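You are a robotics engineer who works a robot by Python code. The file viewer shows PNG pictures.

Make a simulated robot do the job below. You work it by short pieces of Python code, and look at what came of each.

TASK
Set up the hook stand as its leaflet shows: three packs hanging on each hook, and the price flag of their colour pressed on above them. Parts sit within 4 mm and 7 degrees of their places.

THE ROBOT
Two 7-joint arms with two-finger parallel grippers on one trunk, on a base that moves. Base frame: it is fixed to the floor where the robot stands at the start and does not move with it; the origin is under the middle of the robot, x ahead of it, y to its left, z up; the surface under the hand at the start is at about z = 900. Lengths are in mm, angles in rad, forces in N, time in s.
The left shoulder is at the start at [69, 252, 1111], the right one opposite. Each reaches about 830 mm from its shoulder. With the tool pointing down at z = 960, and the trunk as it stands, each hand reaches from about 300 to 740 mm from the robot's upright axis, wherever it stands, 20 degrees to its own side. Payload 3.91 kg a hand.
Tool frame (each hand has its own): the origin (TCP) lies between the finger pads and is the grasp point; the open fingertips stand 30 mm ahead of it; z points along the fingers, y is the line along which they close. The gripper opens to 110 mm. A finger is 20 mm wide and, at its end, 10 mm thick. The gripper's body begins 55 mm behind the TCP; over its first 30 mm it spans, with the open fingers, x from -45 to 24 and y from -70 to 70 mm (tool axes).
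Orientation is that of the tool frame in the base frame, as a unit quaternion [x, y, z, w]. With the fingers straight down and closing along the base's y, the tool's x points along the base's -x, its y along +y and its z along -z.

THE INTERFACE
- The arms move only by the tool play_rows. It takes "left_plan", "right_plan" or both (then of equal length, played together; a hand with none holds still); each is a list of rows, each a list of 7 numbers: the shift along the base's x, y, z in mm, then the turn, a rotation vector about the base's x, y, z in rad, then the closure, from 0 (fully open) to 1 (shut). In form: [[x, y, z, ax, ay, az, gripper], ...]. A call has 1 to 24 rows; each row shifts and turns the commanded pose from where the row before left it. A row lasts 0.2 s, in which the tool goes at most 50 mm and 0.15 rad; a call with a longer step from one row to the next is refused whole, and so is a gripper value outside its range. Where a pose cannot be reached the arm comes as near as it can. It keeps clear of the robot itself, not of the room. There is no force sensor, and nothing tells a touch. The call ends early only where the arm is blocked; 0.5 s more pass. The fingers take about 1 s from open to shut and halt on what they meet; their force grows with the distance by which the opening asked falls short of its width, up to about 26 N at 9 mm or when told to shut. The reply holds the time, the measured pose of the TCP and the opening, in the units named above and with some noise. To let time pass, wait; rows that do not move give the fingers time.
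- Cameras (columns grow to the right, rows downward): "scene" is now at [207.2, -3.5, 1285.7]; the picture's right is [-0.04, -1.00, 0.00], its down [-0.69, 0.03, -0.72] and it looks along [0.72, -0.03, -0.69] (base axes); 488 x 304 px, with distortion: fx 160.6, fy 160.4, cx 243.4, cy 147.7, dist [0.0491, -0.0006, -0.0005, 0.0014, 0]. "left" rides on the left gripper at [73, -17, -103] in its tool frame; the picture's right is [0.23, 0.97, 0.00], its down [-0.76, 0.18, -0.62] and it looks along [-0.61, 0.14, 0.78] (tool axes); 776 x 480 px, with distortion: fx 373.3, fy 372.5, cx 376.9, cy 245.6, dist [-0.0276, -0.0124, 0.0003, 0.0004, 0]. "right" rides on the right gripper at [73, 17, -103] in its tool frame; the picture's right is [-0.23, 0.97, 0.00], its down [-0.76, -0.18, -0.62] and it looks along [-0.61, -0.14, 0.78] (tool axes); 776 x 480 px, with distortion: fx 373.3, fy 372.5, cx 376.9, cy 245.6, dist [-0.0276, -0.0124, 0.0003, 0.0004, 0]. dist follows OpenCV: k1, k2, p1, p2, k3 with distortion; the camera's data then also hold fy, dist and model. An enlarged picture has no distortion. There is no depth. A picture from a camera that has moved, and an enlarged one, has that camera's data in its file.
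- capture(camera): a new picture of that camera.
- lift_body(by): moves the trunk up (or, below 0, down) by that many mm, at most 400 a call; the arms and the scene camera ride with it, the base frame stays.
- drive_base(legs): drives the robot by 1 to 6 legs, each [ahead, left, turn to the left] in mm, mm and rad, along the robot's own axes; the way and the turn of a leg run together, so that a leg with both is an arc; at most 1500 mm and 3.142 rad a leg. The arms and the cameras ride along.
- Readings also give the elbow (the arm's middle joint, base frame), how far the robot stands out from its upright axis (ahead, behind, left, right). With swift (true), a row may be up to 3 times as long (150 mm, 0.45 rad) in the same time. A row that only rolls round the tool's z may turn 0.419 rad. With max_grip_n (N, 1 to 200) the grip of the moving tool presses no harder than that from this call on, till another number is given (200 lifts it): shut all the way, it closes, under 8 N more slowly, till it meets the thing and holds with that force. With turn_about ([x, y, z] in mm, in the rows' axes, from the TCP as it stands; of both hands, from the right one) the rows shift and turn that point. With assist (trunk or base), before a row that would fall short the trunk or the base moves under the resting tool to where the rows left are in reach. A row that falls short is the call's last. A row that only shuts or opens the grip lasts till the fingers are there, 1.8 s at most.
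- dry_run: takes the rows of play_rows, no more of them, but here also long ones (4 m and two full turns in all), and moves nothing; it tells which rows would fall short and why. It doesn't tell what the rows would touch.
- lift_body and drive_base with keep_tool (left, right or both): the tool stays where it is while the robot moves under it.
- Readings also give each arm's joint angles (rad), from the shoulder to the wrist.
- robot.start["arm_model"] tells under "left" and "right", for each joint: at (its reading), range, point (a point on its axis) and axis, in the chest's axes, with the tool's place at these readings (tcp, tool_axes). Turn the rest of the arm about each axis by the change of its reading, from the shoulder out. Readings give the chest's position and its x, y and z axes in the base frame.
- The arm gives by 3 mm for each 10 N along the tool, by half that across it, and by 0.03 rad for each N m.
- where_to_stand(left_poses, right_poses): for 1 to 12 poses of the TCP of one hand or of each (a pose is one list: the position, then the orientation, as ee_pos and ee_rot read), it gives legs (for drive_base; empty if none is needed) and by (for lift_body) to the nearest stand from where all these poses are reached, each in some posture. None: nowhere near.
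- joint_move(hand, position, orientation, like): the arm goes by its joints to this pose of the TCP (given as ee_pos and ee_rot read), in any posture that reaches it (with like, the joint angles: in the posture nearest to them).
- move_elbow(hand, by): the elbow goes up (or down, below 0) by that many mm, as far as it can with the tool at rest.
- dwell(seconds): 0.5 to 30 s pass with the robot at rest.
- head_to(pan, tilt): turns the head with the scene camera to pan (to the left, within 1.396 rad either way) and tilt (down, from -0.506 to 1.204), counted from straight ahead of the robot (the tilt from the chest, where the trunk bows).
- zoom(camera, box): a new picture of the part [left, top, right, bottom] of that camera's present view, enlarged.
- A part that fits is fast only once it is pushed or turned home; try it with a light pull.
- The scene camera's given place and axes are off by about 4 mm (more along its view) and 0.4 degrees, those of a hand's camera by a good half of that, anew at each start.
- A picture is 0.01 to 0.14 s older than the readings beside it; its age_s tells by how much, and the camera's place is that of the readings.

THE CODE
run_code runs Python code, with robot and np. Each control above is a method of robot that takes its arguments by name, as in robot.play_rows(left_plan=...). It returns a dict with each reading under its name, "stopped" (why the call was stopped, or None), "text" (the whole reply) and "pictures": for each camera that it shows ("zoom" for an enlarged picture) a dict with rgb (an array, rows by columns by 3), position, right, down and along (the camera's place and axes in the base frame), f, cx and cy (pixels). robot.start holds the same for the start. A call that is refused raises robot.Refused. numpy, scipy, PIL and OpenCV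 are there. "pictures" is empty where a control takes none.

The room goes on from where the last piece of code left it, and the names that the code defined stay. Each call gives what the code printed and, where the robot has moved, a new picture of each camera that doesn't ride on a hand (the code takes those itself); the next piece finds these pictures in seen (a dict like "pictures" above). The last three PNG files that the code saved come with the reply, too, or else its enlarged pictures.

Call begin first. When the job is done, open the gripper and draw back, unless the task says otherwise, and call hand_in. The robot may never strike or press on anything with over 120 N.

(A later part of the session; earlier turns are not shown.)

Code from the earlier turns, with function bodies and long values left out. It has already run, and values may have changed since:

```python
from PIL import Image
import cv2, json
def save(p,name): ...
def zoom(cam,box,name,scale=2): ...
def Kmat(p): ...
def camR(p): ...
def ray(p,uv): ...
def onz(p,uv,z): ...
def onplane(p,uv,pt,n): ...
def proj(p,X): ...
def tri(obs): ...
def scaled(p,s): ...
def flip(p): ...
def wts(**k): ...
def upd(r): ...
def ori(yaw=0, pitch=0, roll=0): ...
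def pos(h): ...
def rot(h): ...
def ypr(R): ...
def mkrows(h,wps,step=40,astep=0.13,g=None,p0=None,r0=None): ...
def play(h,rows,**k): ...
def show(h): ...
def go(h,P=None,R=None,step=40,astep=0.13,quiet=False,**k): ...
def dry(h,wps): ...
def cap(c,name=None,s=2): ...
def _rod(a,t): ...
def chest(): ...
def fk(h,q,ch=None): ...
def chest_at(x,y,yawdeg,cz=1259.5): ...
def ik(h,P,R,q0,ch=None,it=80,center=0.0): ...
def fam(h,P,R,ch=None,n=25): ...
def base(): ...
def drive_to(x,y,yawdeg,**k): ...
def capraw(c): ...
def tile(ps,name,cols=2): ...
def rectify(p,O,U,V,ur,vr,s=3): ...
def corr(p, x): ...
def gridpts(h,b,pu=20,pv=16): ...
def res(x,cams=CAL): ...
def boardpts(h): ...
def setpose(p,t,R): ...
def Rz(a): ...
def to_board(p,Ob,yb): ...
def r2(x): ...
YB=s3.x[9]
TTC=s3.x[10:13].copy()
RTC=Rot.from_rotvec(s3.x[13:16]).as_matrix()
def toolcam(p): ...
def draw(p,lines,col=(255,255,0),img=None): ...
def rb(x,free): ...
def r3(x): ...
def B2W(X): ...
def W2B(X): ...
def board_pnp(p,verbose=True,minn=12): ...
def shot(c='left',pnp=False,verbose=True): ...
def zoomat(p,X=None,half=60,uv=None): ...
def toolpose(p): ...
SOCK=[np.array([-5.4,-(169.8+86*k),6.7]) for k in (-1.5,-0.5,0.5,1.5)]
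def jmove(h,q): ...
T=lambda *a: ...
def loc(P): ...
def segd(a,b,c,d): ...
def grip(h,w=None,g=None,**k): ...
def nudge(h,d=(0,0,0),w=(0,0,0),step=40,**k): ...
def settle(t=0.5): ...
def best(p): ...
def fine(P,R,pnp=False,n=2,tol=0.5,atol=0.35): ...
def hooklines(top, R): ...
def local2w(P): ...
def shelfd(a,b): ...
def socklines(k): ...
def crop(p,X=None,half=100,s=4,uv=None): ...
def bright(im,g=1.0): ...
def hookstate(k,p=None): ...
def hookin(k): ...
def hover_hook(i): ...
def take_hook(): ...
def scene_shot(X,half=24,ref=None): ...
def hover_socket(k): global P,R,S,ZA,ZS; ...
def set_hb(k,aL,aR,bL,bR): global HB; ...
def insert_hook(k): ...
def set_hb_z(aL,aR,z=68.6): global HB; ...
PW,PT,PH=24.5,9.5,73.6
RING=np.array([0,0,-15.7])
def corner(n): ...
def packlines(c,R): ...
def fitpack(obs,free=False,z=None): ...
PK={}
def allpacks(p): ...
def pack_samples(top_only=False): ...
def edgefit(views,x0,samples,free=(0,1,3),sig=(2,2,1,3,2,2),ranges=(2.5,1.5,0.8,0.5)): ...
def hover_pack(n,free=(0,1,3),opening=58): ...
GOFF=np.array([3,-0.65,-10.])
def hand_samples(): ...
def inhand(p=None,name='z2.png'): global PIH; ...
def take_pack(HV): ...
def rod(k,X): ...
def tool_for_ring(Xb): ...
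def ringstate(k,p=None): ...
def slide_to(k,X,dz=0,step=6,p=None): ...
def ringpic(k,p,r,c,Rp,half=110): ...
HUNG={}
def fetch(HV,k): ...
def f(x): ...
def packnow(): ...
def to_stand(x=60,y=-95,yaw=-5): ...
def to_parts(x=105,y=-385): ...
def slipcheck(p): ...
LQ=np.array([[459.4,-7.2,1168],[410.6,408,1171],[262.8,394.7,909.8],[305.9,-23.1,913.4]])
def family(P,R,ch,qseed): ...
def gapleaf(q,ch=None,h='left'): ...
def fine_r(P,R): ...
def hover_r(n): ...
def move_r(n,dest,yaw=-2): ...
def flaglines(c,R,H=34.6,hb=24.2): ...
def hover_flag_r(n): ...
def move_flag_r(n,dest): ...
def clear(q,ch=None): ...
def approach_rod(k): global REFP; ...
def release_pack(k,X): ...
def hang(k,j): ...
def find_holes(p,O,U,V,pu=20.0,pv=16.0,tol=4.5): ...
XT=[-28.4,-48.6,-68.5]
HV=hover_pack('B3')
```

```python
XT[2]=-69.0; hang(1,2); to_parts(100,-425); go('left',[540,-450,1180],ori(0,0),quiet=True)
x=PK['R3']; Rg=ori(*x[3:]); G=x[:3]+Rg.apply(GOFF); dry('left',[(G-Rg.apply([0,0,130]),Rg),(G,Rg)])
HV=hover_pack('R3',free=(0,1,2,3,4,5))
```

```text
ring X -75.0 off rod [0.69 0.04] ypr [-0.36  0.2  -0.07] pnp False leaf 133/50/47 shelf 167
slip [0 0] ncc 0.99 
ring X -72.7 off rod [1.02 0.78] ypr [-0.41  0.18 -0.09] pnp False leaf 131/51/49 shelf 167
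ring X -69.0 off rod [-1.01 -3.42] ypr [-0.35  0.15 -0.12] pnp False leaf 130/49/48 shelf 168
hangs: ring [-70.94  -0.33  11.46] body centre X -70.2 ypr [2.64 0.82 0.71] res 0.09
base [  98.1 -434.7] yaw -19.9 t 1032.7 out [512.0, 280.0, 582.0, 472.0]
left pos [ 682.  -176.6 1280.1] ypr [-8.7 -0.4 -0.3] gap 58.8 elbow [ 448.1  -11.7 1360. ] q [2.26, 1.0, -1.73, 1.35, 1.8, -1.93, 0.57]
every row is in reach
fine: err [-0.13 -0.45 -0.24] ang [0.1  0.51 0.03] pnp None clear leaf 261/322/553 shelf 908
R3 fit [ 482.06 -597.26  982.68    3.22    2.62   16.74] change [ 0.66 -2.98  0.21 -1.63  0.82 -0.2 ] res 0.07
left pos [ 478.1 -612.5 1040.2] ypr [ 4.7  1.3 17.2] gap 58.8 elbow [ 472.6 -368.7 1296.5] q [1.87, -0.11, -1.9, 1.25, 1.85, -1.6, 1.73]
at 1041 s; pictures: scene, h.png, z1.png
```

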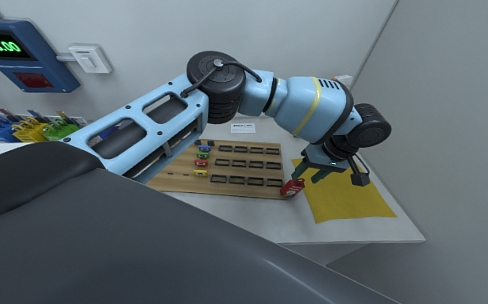

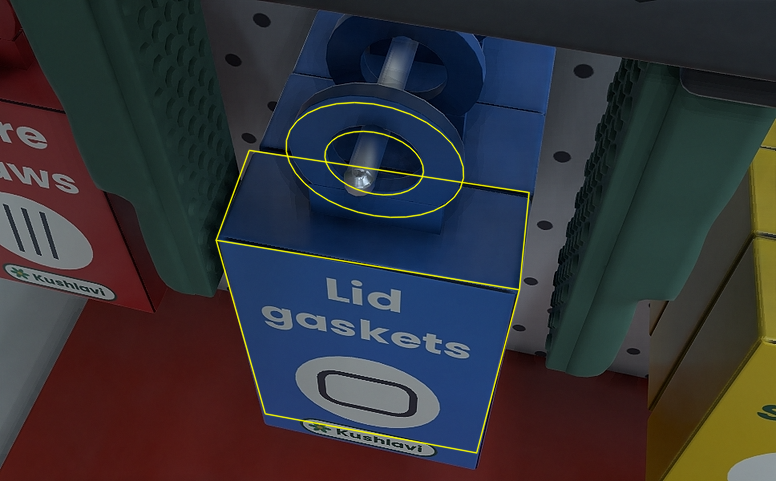

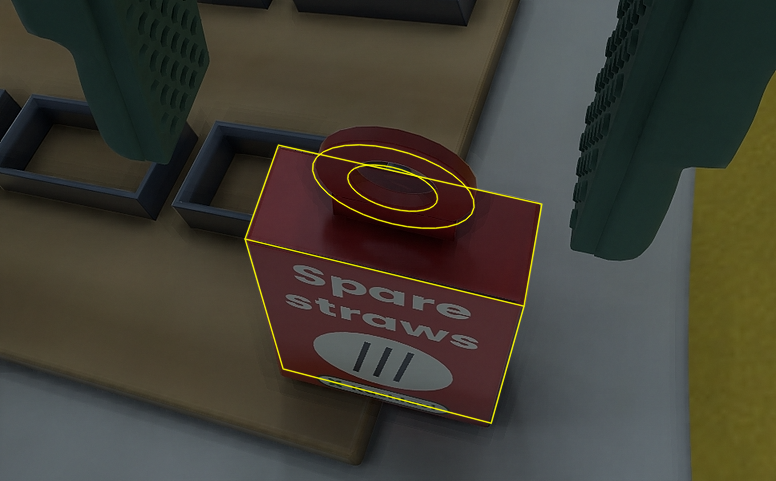

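```python
p=shot('left'); P0,R0_=best(p); q=setpose(p,P0+R0_.apply(TTC),R0_.as_matrix()@RTC); x=PK['R3'].copy(); x[4]=0.5
z=zoomat(q,x[:3]+[0,0,-5],140)
sm=pack_samples()+[(corner('BFL')+(corner('BFR')-corner('BFL'))*t,np.array([0,-1.,0])) for t in (.03,.06,.09,.12,.88,.91,.94,.97)]
x2,e=edgefit([z],x,sm,(0,1,2,3,4,5),sig=(2,2,.7,3,1,2),ranges=(1.2,0.8,0.5)); print(x2,e); PK['R3']=x2; R2=ori(*x2[3:])
s=shot('scene'); zs=scaled(zoomat(s,x[:3]+[0,10,-25],24),2)
tile([draw(z,packlines(x2[:3],R2))[:480],draw(crop(zs,x[:3]+[0,10,-25],(388,240),1),packlines(x2[:3],R2))],'t.png')
HV=(x2[:3]+R2.apply(GOFF)-P0,(R2*R0_.inv()).as_rotvec(),-R2.apply([0,0,1]))
```

```text
[ 482.5 -597.1  982.2    3.4    1.3   16.7] 0.04395108125241967
at 1041 s; pictures: t.png
```

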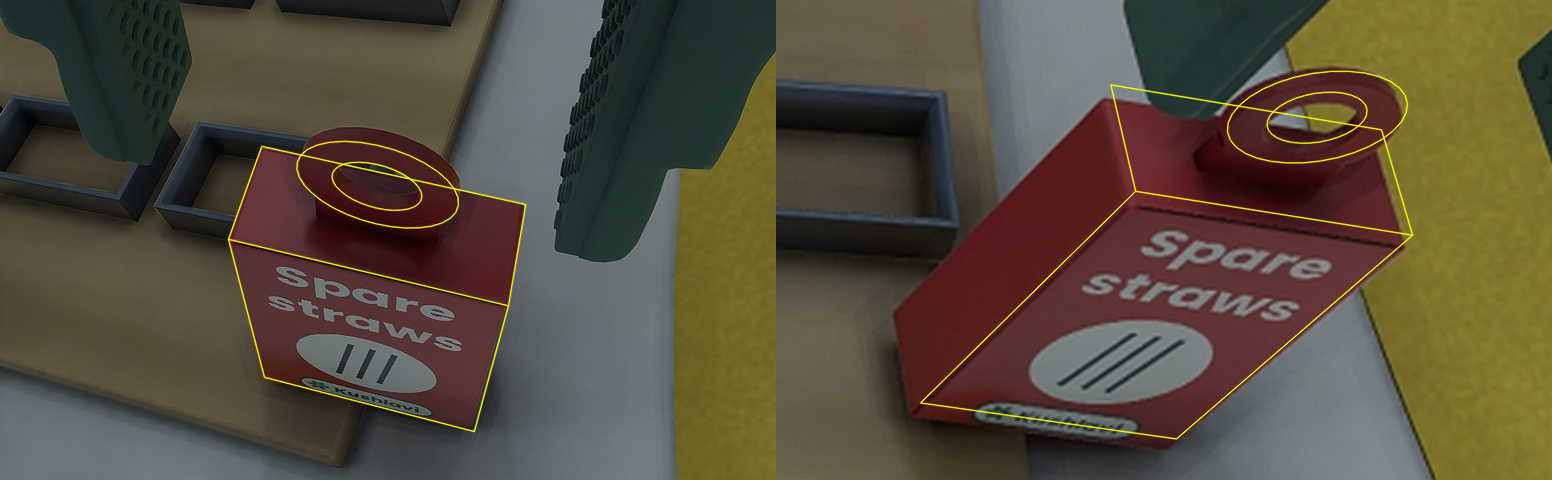

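```python
fetch(HV,0)
```

```text
clear leaf 255/309/539 shelf 902
gap 48.4
left pos [ 480.9 -601.3 1111.1] ypr [ 3.3  1.4 16.6] gap 48.4 elbow [ 472.6 -348.9 1340.5] q [2.01, -0.05, -1.84, 1.33, 1.94, -1.67, 1.7]
in hand [  3.36   0.32 -11.23  -0.05   0.02  -0.06] change [ 0.36 -0.33 -1.23 -0.05  0.02 -0.06] res 0.05
base [ 60.4 -94.2] yaw -5.3 t 1056.5 out [510.0, 280.0, 582.0, 472.0]
left pos [ 554.6  293.7 1281.5] ypr [ 7.6  0.1 -0.1] gap 48.4 elbow [ 288.6  401.8 1357.3] q [2.28, 1.0, -1.73, 1.38, 1.81, -1.92, 0.62]
fine: err [-0.04  0.44 -0.09] ang [-0.09 -0.06 -0.24] pnp True clear leaf 165/122/127 shelf 140
ring X -103.8 off rod [-0.04 52.14] ypr [-0.36  0.1  -0.06] pnp False leaf 165/88/82 shelf 94
slip [0 0] ncc 0.98 
fine: err [ 0.88 -0.2   0.37] ang [0.29 0.18 0.34] pnp False clear leaf 151/56/48 shelf 96
ring X -88.1 off rod [-0.17 -0.06] ypr [ 0.25 -0.18  0.29] pnp False leaf 151/56/48 shelf 96
slip [0 0] ncc 0.97 
left pos [ 548.1  443.9 1098.7] ypr [ 0.3 -0.2  0.3] gap 48.4 elbow [ 241.   452.8 1282.3] q [2.0, 1.26, -1.84, 1.32, 1.65, -1.59, 0.13]
at 1069 s; pictures: scene, z2.png, t.png
```

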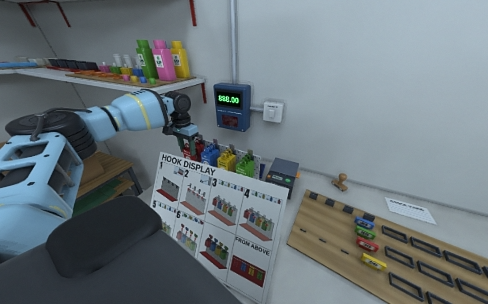

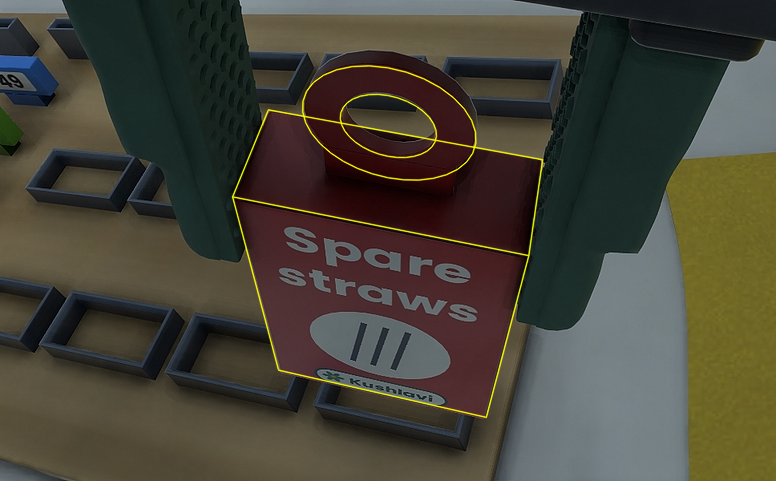

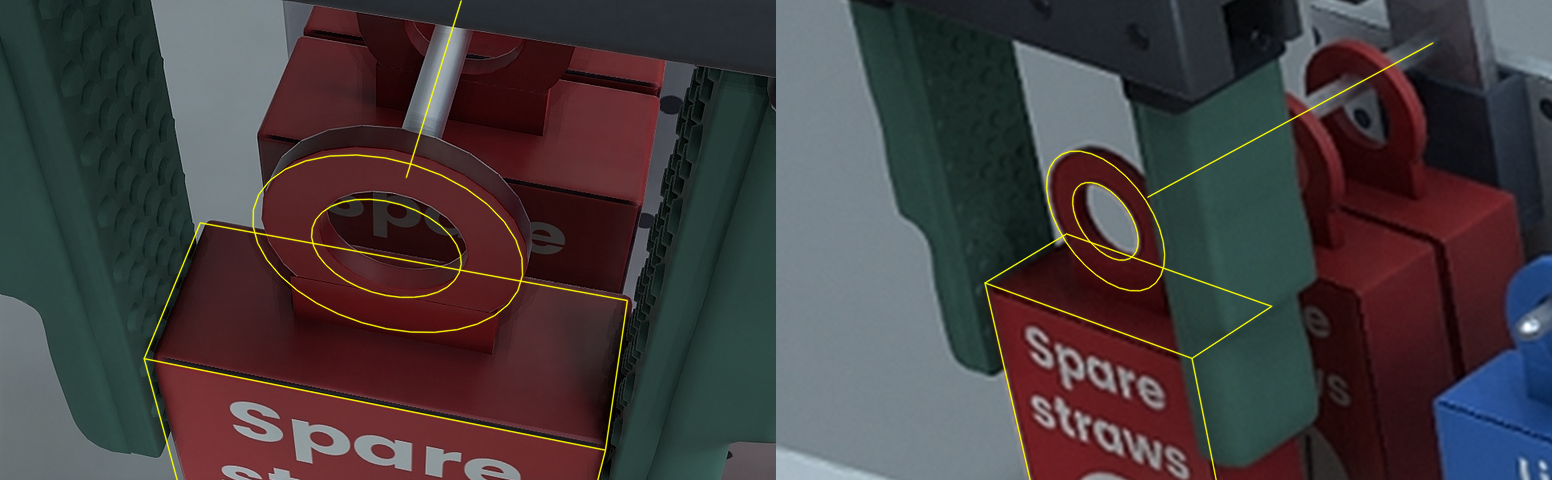

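```python
XT[2]=-69.0; hang(0,2); grip('left',110)
upd(robot.head_to(pan=0.35,tilt=0.8)); s=shot('scene'); 
n=np.cross(LQ[1]-LQ[0],LQ[3]-LQ[0]); n/=np.linalg.norm(n); LU=(LQ[0]-LQ[1])/np.linalg.norm(LQ[0]-LQ[1]); LV=np.cross(n,LU); LV*=-np.sign(LV[2])
cen=LQ[0]-LU*62+LV*238; LZ=zoomat(s,cen,26); print(LZ['f'])
im=rectify(LZ,cen,LU,LV,(-60,60),(-35,35),12); Image.fromarray(bright(im)).save('z1.png')
```

```text
ring X -75.3 off rod [0.08 0.69] ypr [ 0.24 -0.22  0.29] pnp False leaf 139/56/59 shelf 95
slip [0 0] ncc 0.97 
ring X -70.8 off rod [-0.15 -0.75] ypr [ 0.21 -0.22  0.32] pnp False leaf 136/55/61 shelf 96
ring X -69.8 off rod [ 0.48 -3.38] ypr [ 0.16 -0.19  0.3 ] pnp False leaf 134/54/61 shelf 96
ring X -68.9 off rod [-1.35 -4.43] ypr [ 0.2  -0.18  0.28] pnp False leaf 133/53/61 shelf 97
hangs: ring [-69.7   -1.4   11.24] body centre X -70.2 ypr [ 0.34 -0.49  0.18] res 0.04
1515.7
at 1081 s; pictures: scene, h.png, z1.png
```

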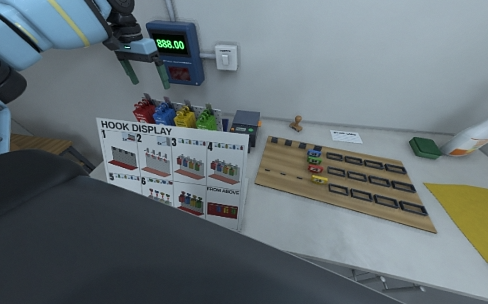

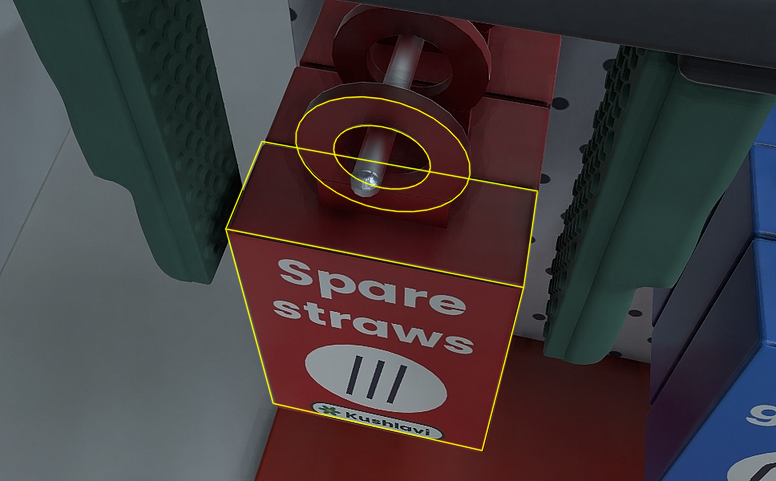

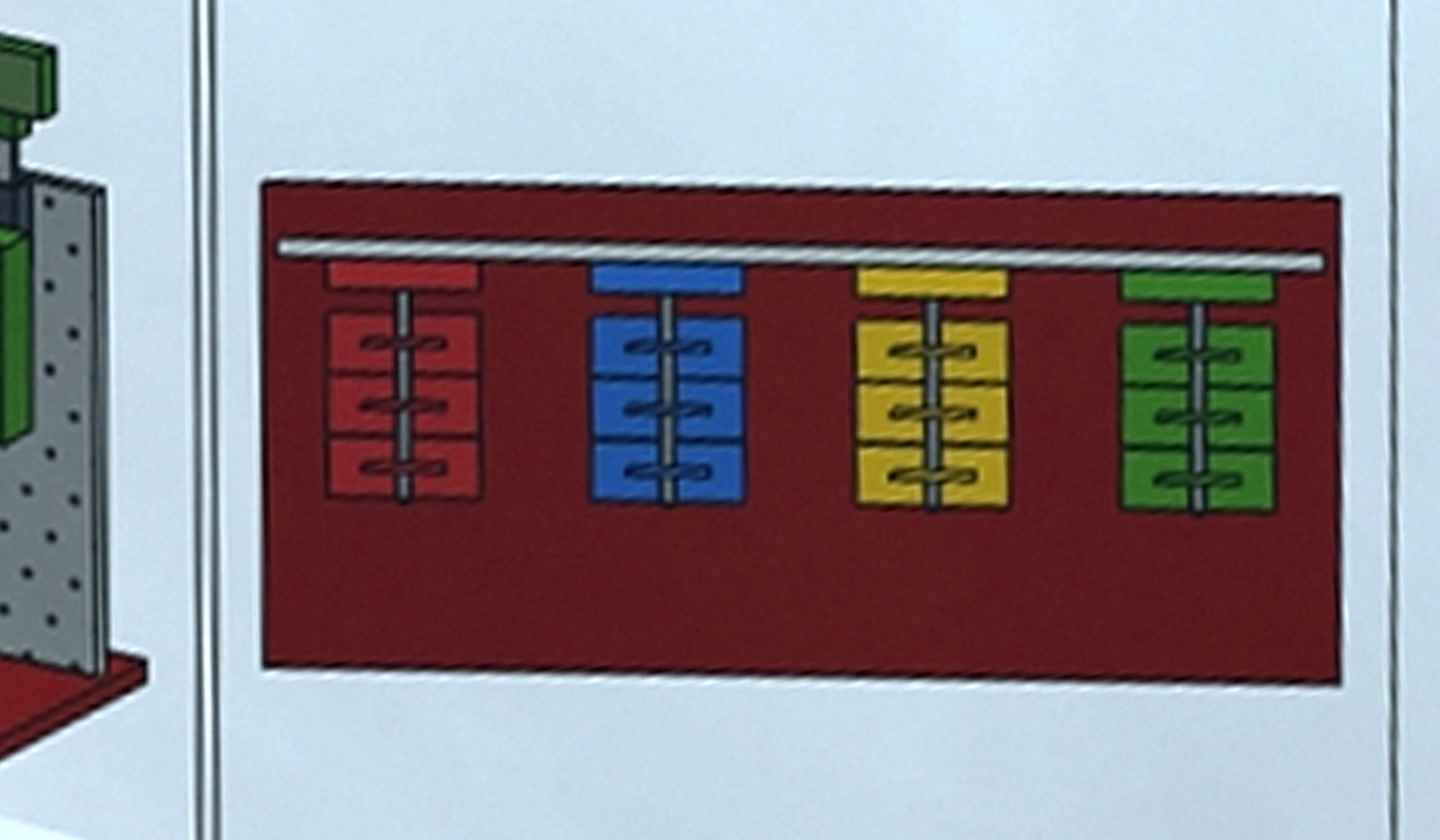

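```python
import inspect
show('left'); print(base())
print(LU,LV,type(LZ))
z,s=scene_shot(B2W([-40,-170,-10]),50)
print(s['pnp'])
save(scaled(zoomat(s,B2W([-40,-170,-10]),50),2),'z1.png')
p=shot('left',True); save(p,'z2.png')
import os; print(os.listdir('.'))
```

```text
left pos [ 598.7  368.3 1205.2] ypr [-0.2  0.1  0.1] gap 109.6 elbow [ 301.   405.1 1324.7] q [2.12, 1.0, -1.76, 1.14, 1.7, -1.79, 0.21]
[ 60.4 -94.1  -0.1]
[ 0.1 -1.  -0. ] [-0.5 -0.1 -0.9] <class 'dict'>
True
pnp n 45 shift [-0.68  0.18 -0.05] rms 0.08
['s3.png', 'now.json', '.link', 'r.png', 't.png', 'l2.png', '.new', '.mark', 's.png', 'h.png', '.shown', 's2.png', 'z3.png', 'z1.png', 'l.png', 'printed.txt', 'pics', 'z2.png']
at 1081 s; pictures: z1.png, z2.png
```

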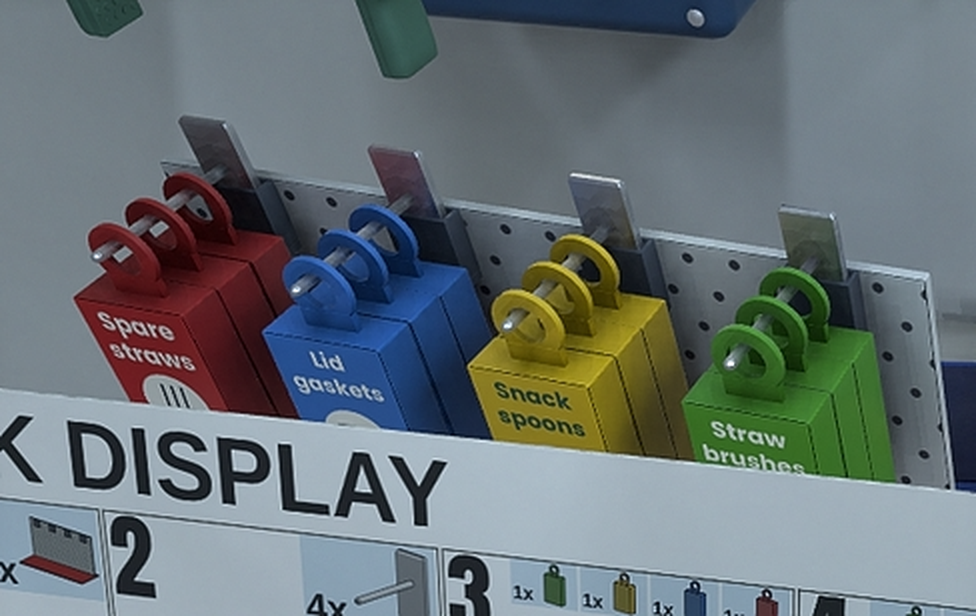

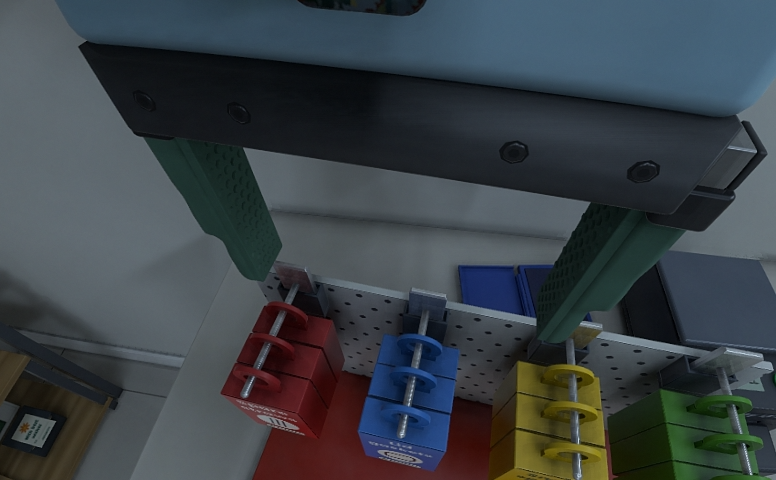

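```python
s=shot('scene'); save(scaled(s,2),'z1.png')
print(LQ)
save(LZ,'z2.png')
```

```text
[[ 459.4   -7.2 1168. ]
 [ 410.6  408.  1171. ]
 [ 262.8  394.7  909.8]
 [ 305.9  -23.1  913.4]]
at 1081 s; pictures: z1.png, z2.png
```

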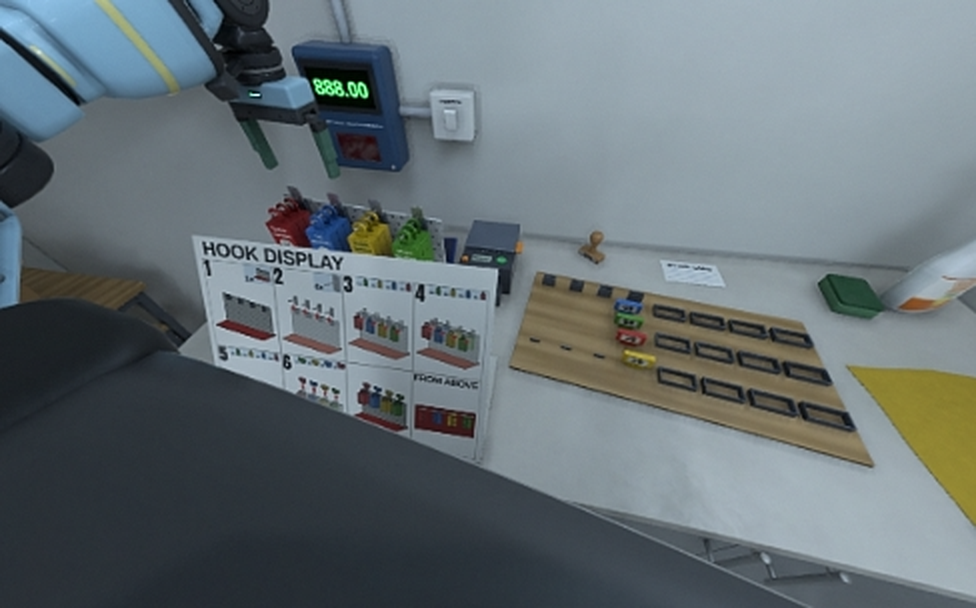

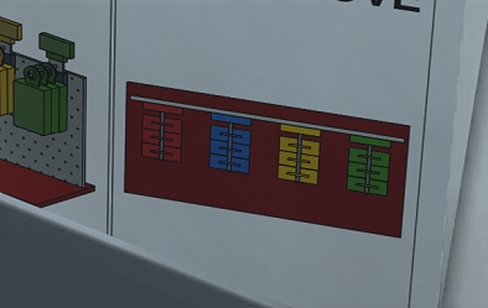

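```python
s=shot('scene')
za=zoomat(s,uv=(191,203),half=24); zb=zoomat(s,uv=(160,190),half=24)
save(scaled(za,2),'z1.png'); save(scaled(zb,2),'z2.png')
print(sorted(os.listdir('pics'))[:30], len(os.listdir('pics')))
```

```text
['000_left.json', '000_left.png', '000_right.json', '000_right.png', '000_scene.json', '000_scene.png', '001_scene.json', '001_scene.png', '002_zoom.json', '002_zoom.png', '003_zoom.json', '003_zoom.png', '004_left.json', '004_left.png', '006_scene.json', '006_scene.png', '007_right.json', '007_right.png', '008_scene.json', '008_scene.png', '009_zoom.json', '009_zoom.png', '010_zoom.json', '010_zoom.png', '011_zoom.json', '011_zoom.png', '012_zoom.json', '012_zoom.png', '013_zoom.json', '013_zoom.png'] 1202
at 1081 s; pictures: z1.png, z2.png
```

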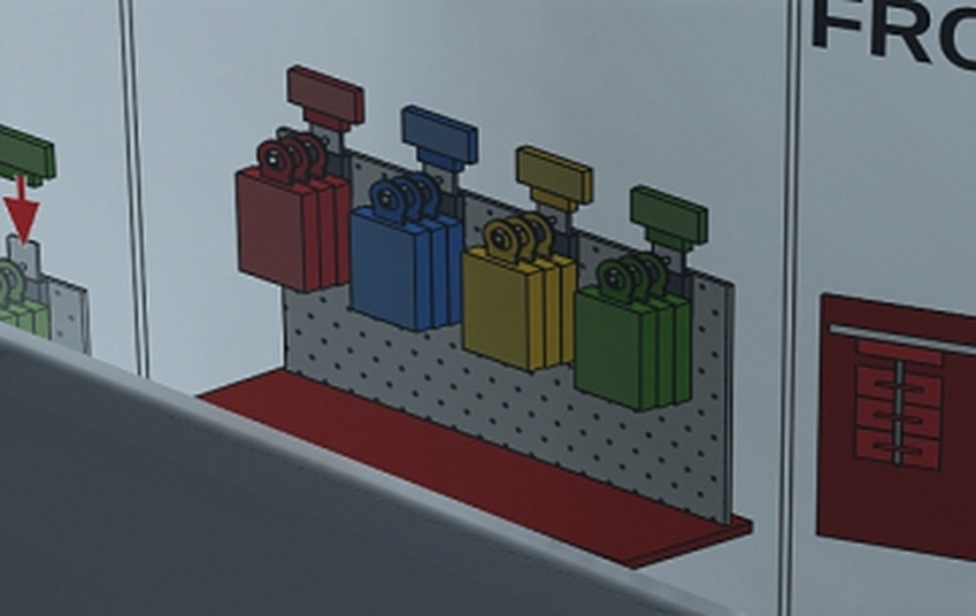

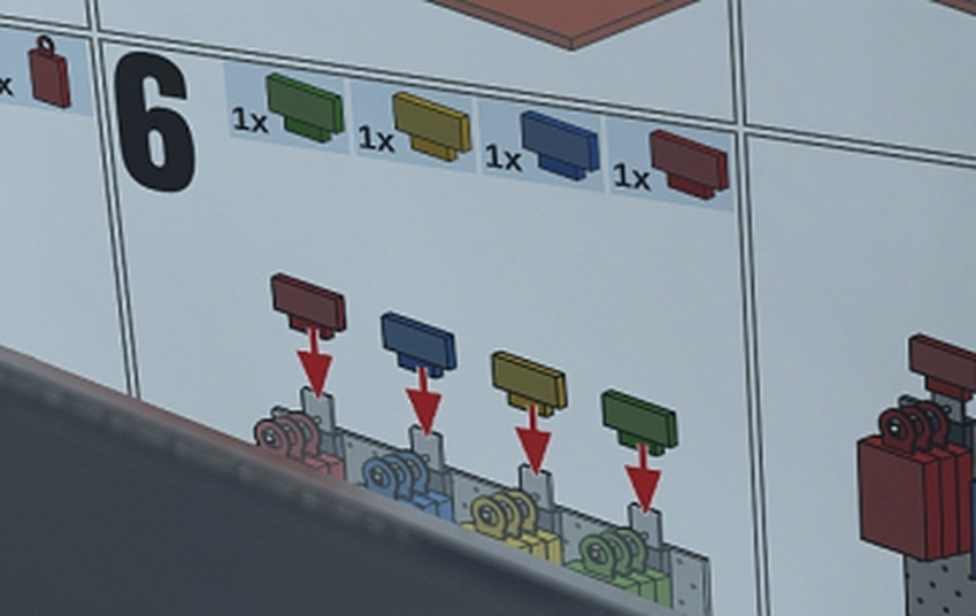

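```python
print(RING, PW,PT,PH); print(HUNG)
upd(robot.head_to(pan=0.6,tilt=0.55))
pL=shot('left',True)
ims=[]
def tgt(k,X):
    c=rod(k,X); c=np.array(c); return c
print(rod(0,-29.1))
VL=[zoomat(pL,B2W([-50,SOCK[k][1],0]),110) for k in range(4)]
VS=[scene_shot(B2W([-50,SOCK[k][1],-5]),22)[0] for k in range(4)]
tile(VL,'z1.png'); print(VS[0]['rgb'].shape)
tile([cv2.resize(v['rgb'],None,fx=.5,fy=.5,interpolation=cv2.INTER_AREA) for v in VS],'z2.png')
```

```text
[  0.    0.  -15.7] 24.5 9.5 73.6
{(3, 0): array([ 610.5,  185.8, 1080.5,   -0.2,   -0.5,    0.2]), (2, 0): array([ 610.9,  271.7, 1080.5,   -0.5,    0.1,    0.1]), (1, 0): array([ 609.4,  358. , 1080.8,    0.5,   -0.5,    0. ]), (0, 0): array([ 611.4,  444.6, 1080.4,   -0.2,   -0.3,   -0.1]), (3, 1): array([ 590.6,  185.6, 1081.5,    0.2,   -0.2,   -0.3]), (2, 1): array([ 590.5,  271.8, 1081.6,   -0. ,   -0.2,    0.3]), (1, 1): array([ 590. ,  358.1, 1081.6,    0.2,   -0.2,    0.1]), (0, 1): array([ 590.1,  443.8, 1081.4,   -0.8,   -0.5,    0.5]), (3, 2): array([ 569.8,  185.3, 1082.6,    0.1,    1.2,   -0.2]), (2, 2): array([ 568.8,  273. , 1082.7,    1.5,    1.3,    0.4]), (1, 2): array([ 569. ,  358.1, 1082.7,    2.6,    0.8,    0.7]), (0, 2): array([ 570. ,  442.8, 1082.5,    0.3,   -0.5,    0.2])}
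pnp n 45 shift [-0.67  0.22 -0.08] rms 0.08
[-29.1 -40.9  13.6]
(924, 1464, 3)
at 1082 s; pictures: scene, z1.png, z2.png
```

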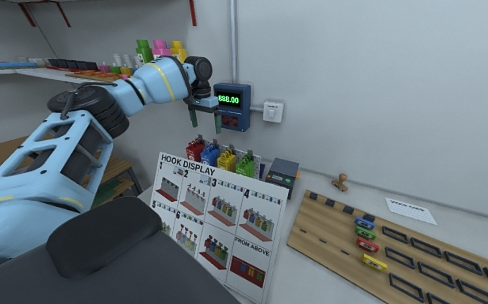

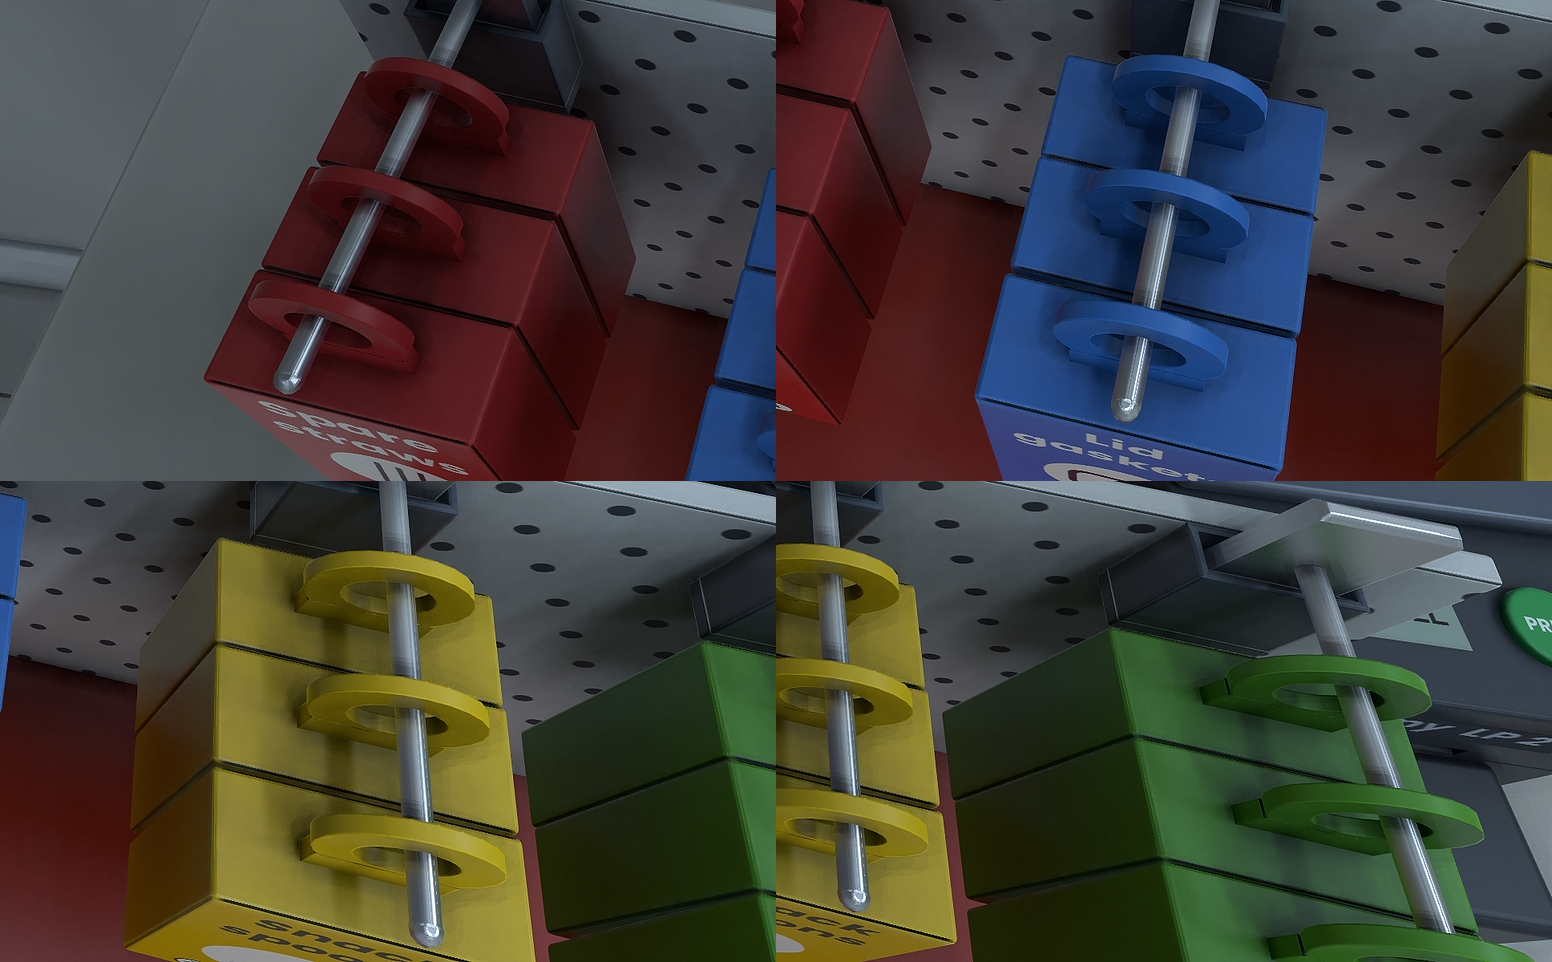

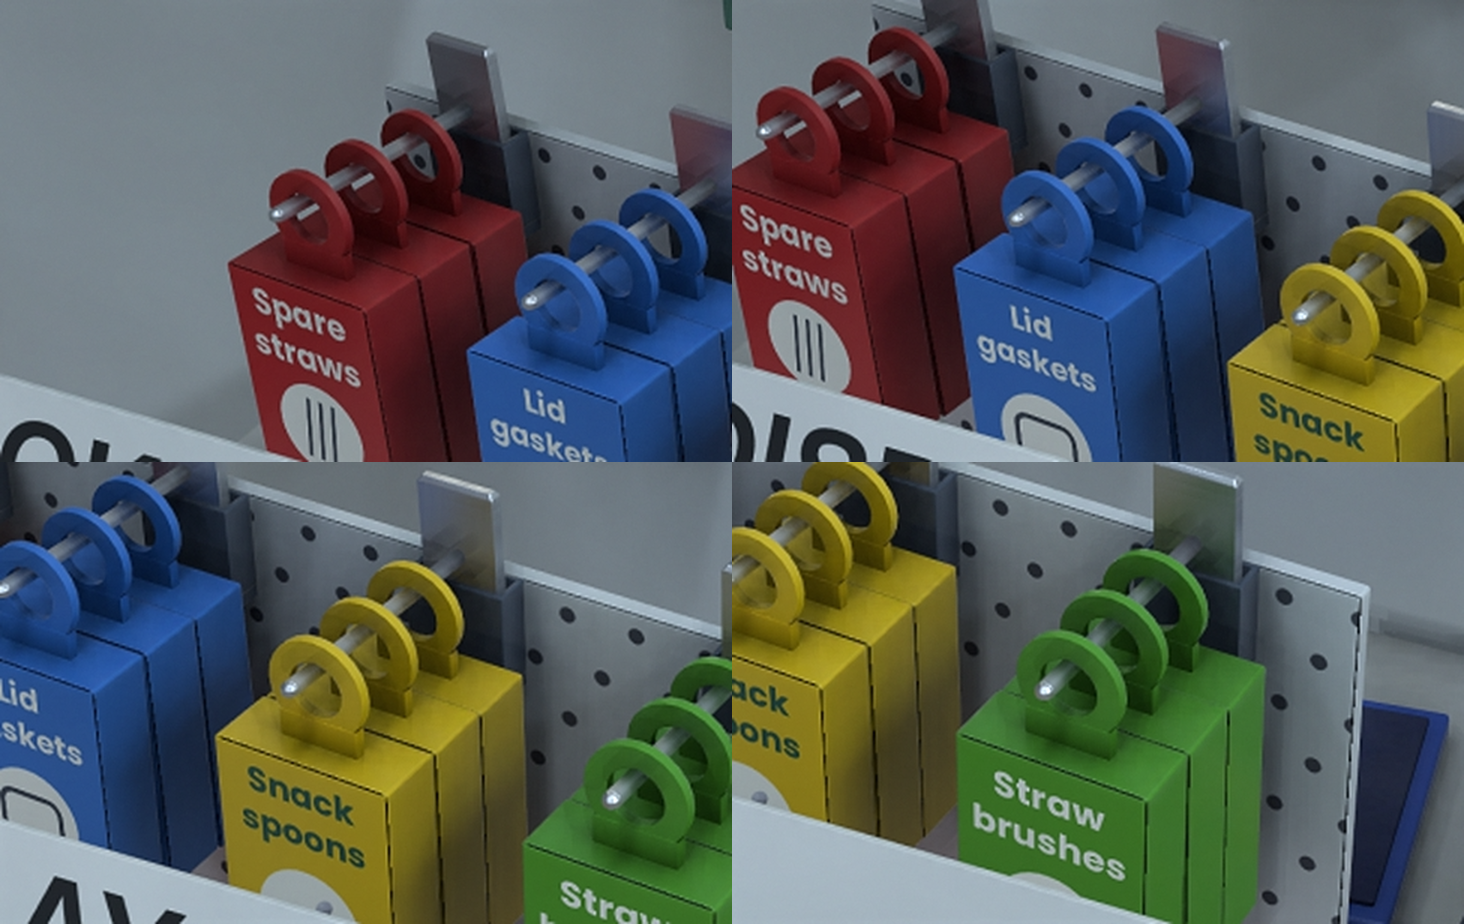

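```python
def tgtpack(k,X):
    r=rod(k,X); c=B2W([X,SOCK[k][1],r[2]+2.1-7.5-15.7]); return c
def tlines(k):
    L=[]
    for j,X in enumerate((-29.1,-49.1,-69.1)):
        c=tgtpack(k,X); Rr_=ori(YB if abs(YB)<1 else 0,0,0)
        f=lambda s:c+Rr_.apply(np.array([corner(n) for n in s.split()]))
        L+=[f('TFL TFR TBR TBL TFL')]+([f('TFL BFL BFR TFR')] if j==2 else [])+[f('TFR BFR'),f('TFL BFL')]
    return L
print(tgtpack(0,-29.1),YB)
tile([draw(VL[k],tlines(k),col=(255,255,255)) for k in range(4)],'z1.png')
tile([cv2.resize(draw(VS[k],tlines(k),col=(255,255,255)),None,fx=.55,fy=.55,interpolation=cv2.INTER_AREA) for k in range(4)],'z2.png')
```

```text
[ 610.8  444.1 1079.4] -0.0014494997559930038
at 1082 s; pictures: z1.png, z2.png
```

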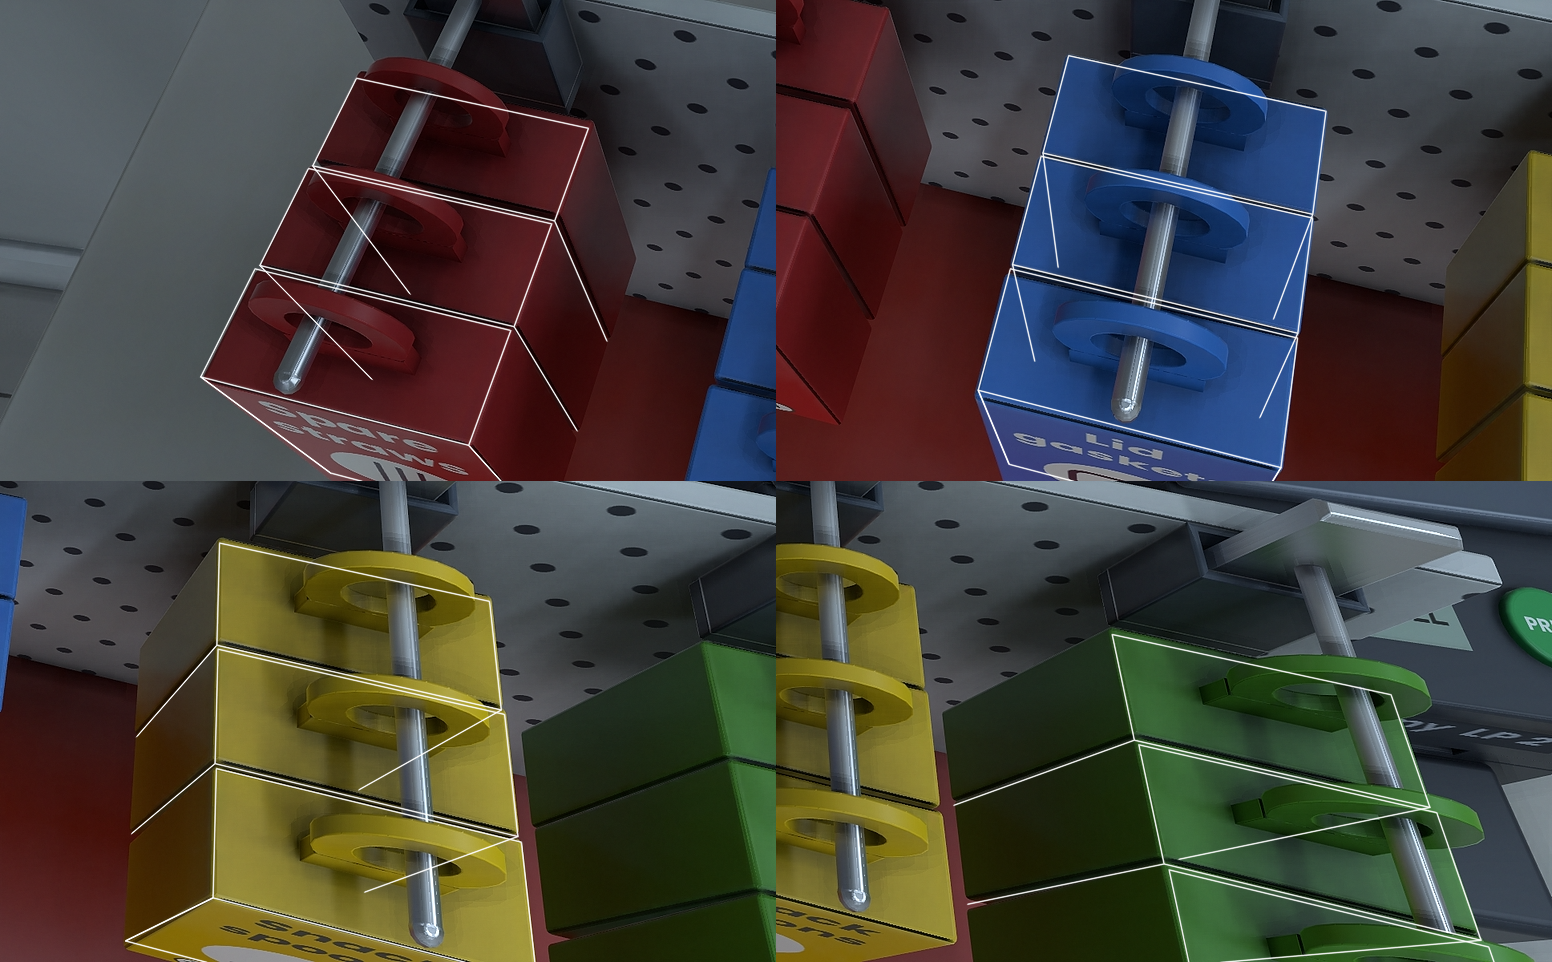

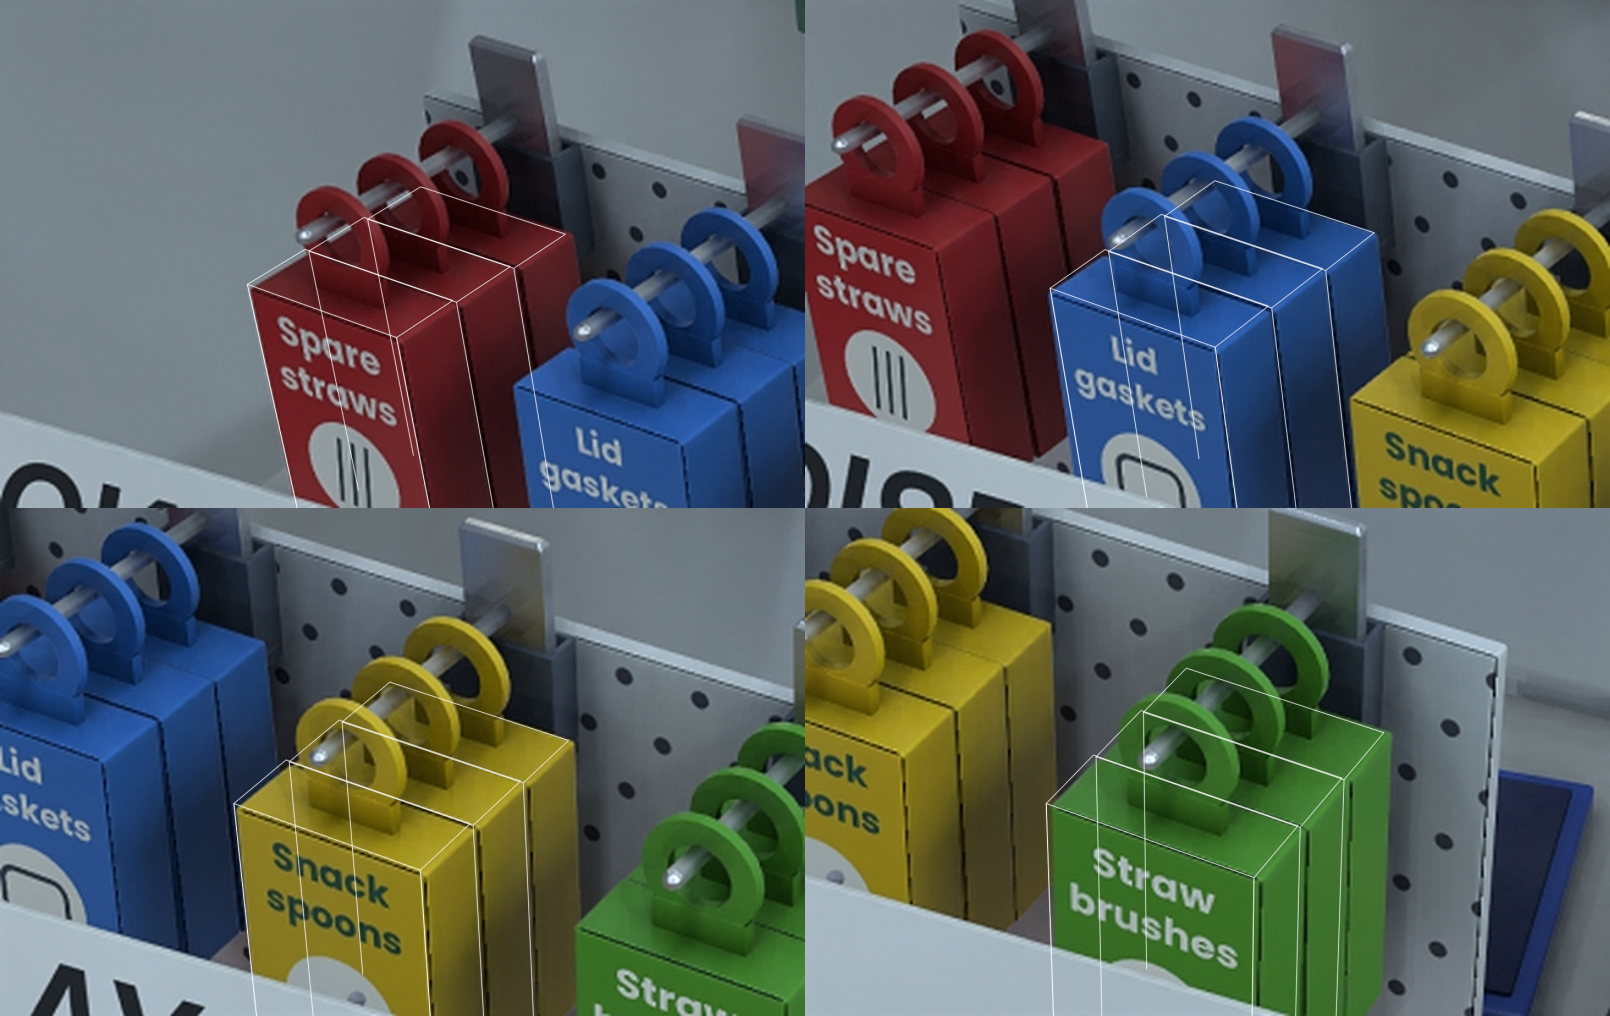

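```python
def platelines(x):
    R=ori(*x[3:]); f=lambda L:x[:3]+R.apply(np.array(L,float))
    c=0.8
    return [f([(2,11,c),(2,-11,c),(2,-11,27),(2,11,27),(2,11,c)]),f([(2-c,11-c,0),(2-c,-11+c,0),(-2+c,-11+c,0),(-2+c,11-c,0),(2-c,11-c,0)]),f([(-2,-11,c),(-2,-11,27)]),f([(-2,11,c),(-2,11,27)])]
PL={k:np.r_[B2W([-6.4,SOCK[k][1],35]),-0.08,1.7,0] for k in range(4)}
print(ori(0,1.7,0).apply([0,0,57]))
pL=shot('left',True)
WL=[zoomat(pL,PL[k][:3]-[0,0,10],65) for k in range(4)]
WS=[scene_shot(PL[k][:3]-[0,0,10],12)[0] for k in range(4)]
tile([draw(WL[k],platelines(PL[k])) for k in range(4)],'z1.png')
tile([cv2.resize(draw(WS[k],platelines(PL[k])),None,fx=.55,fy=.55,interpolation=cv2.INTER_AREA) for k in range(4)],'z2.png')
```

```text
[  1.7   0.  -57. ]
pnp n 45 shift [-0.67  0.25 -0.07] rms 0.08
at 1082 s; pictures: z1.png, z2.png
```

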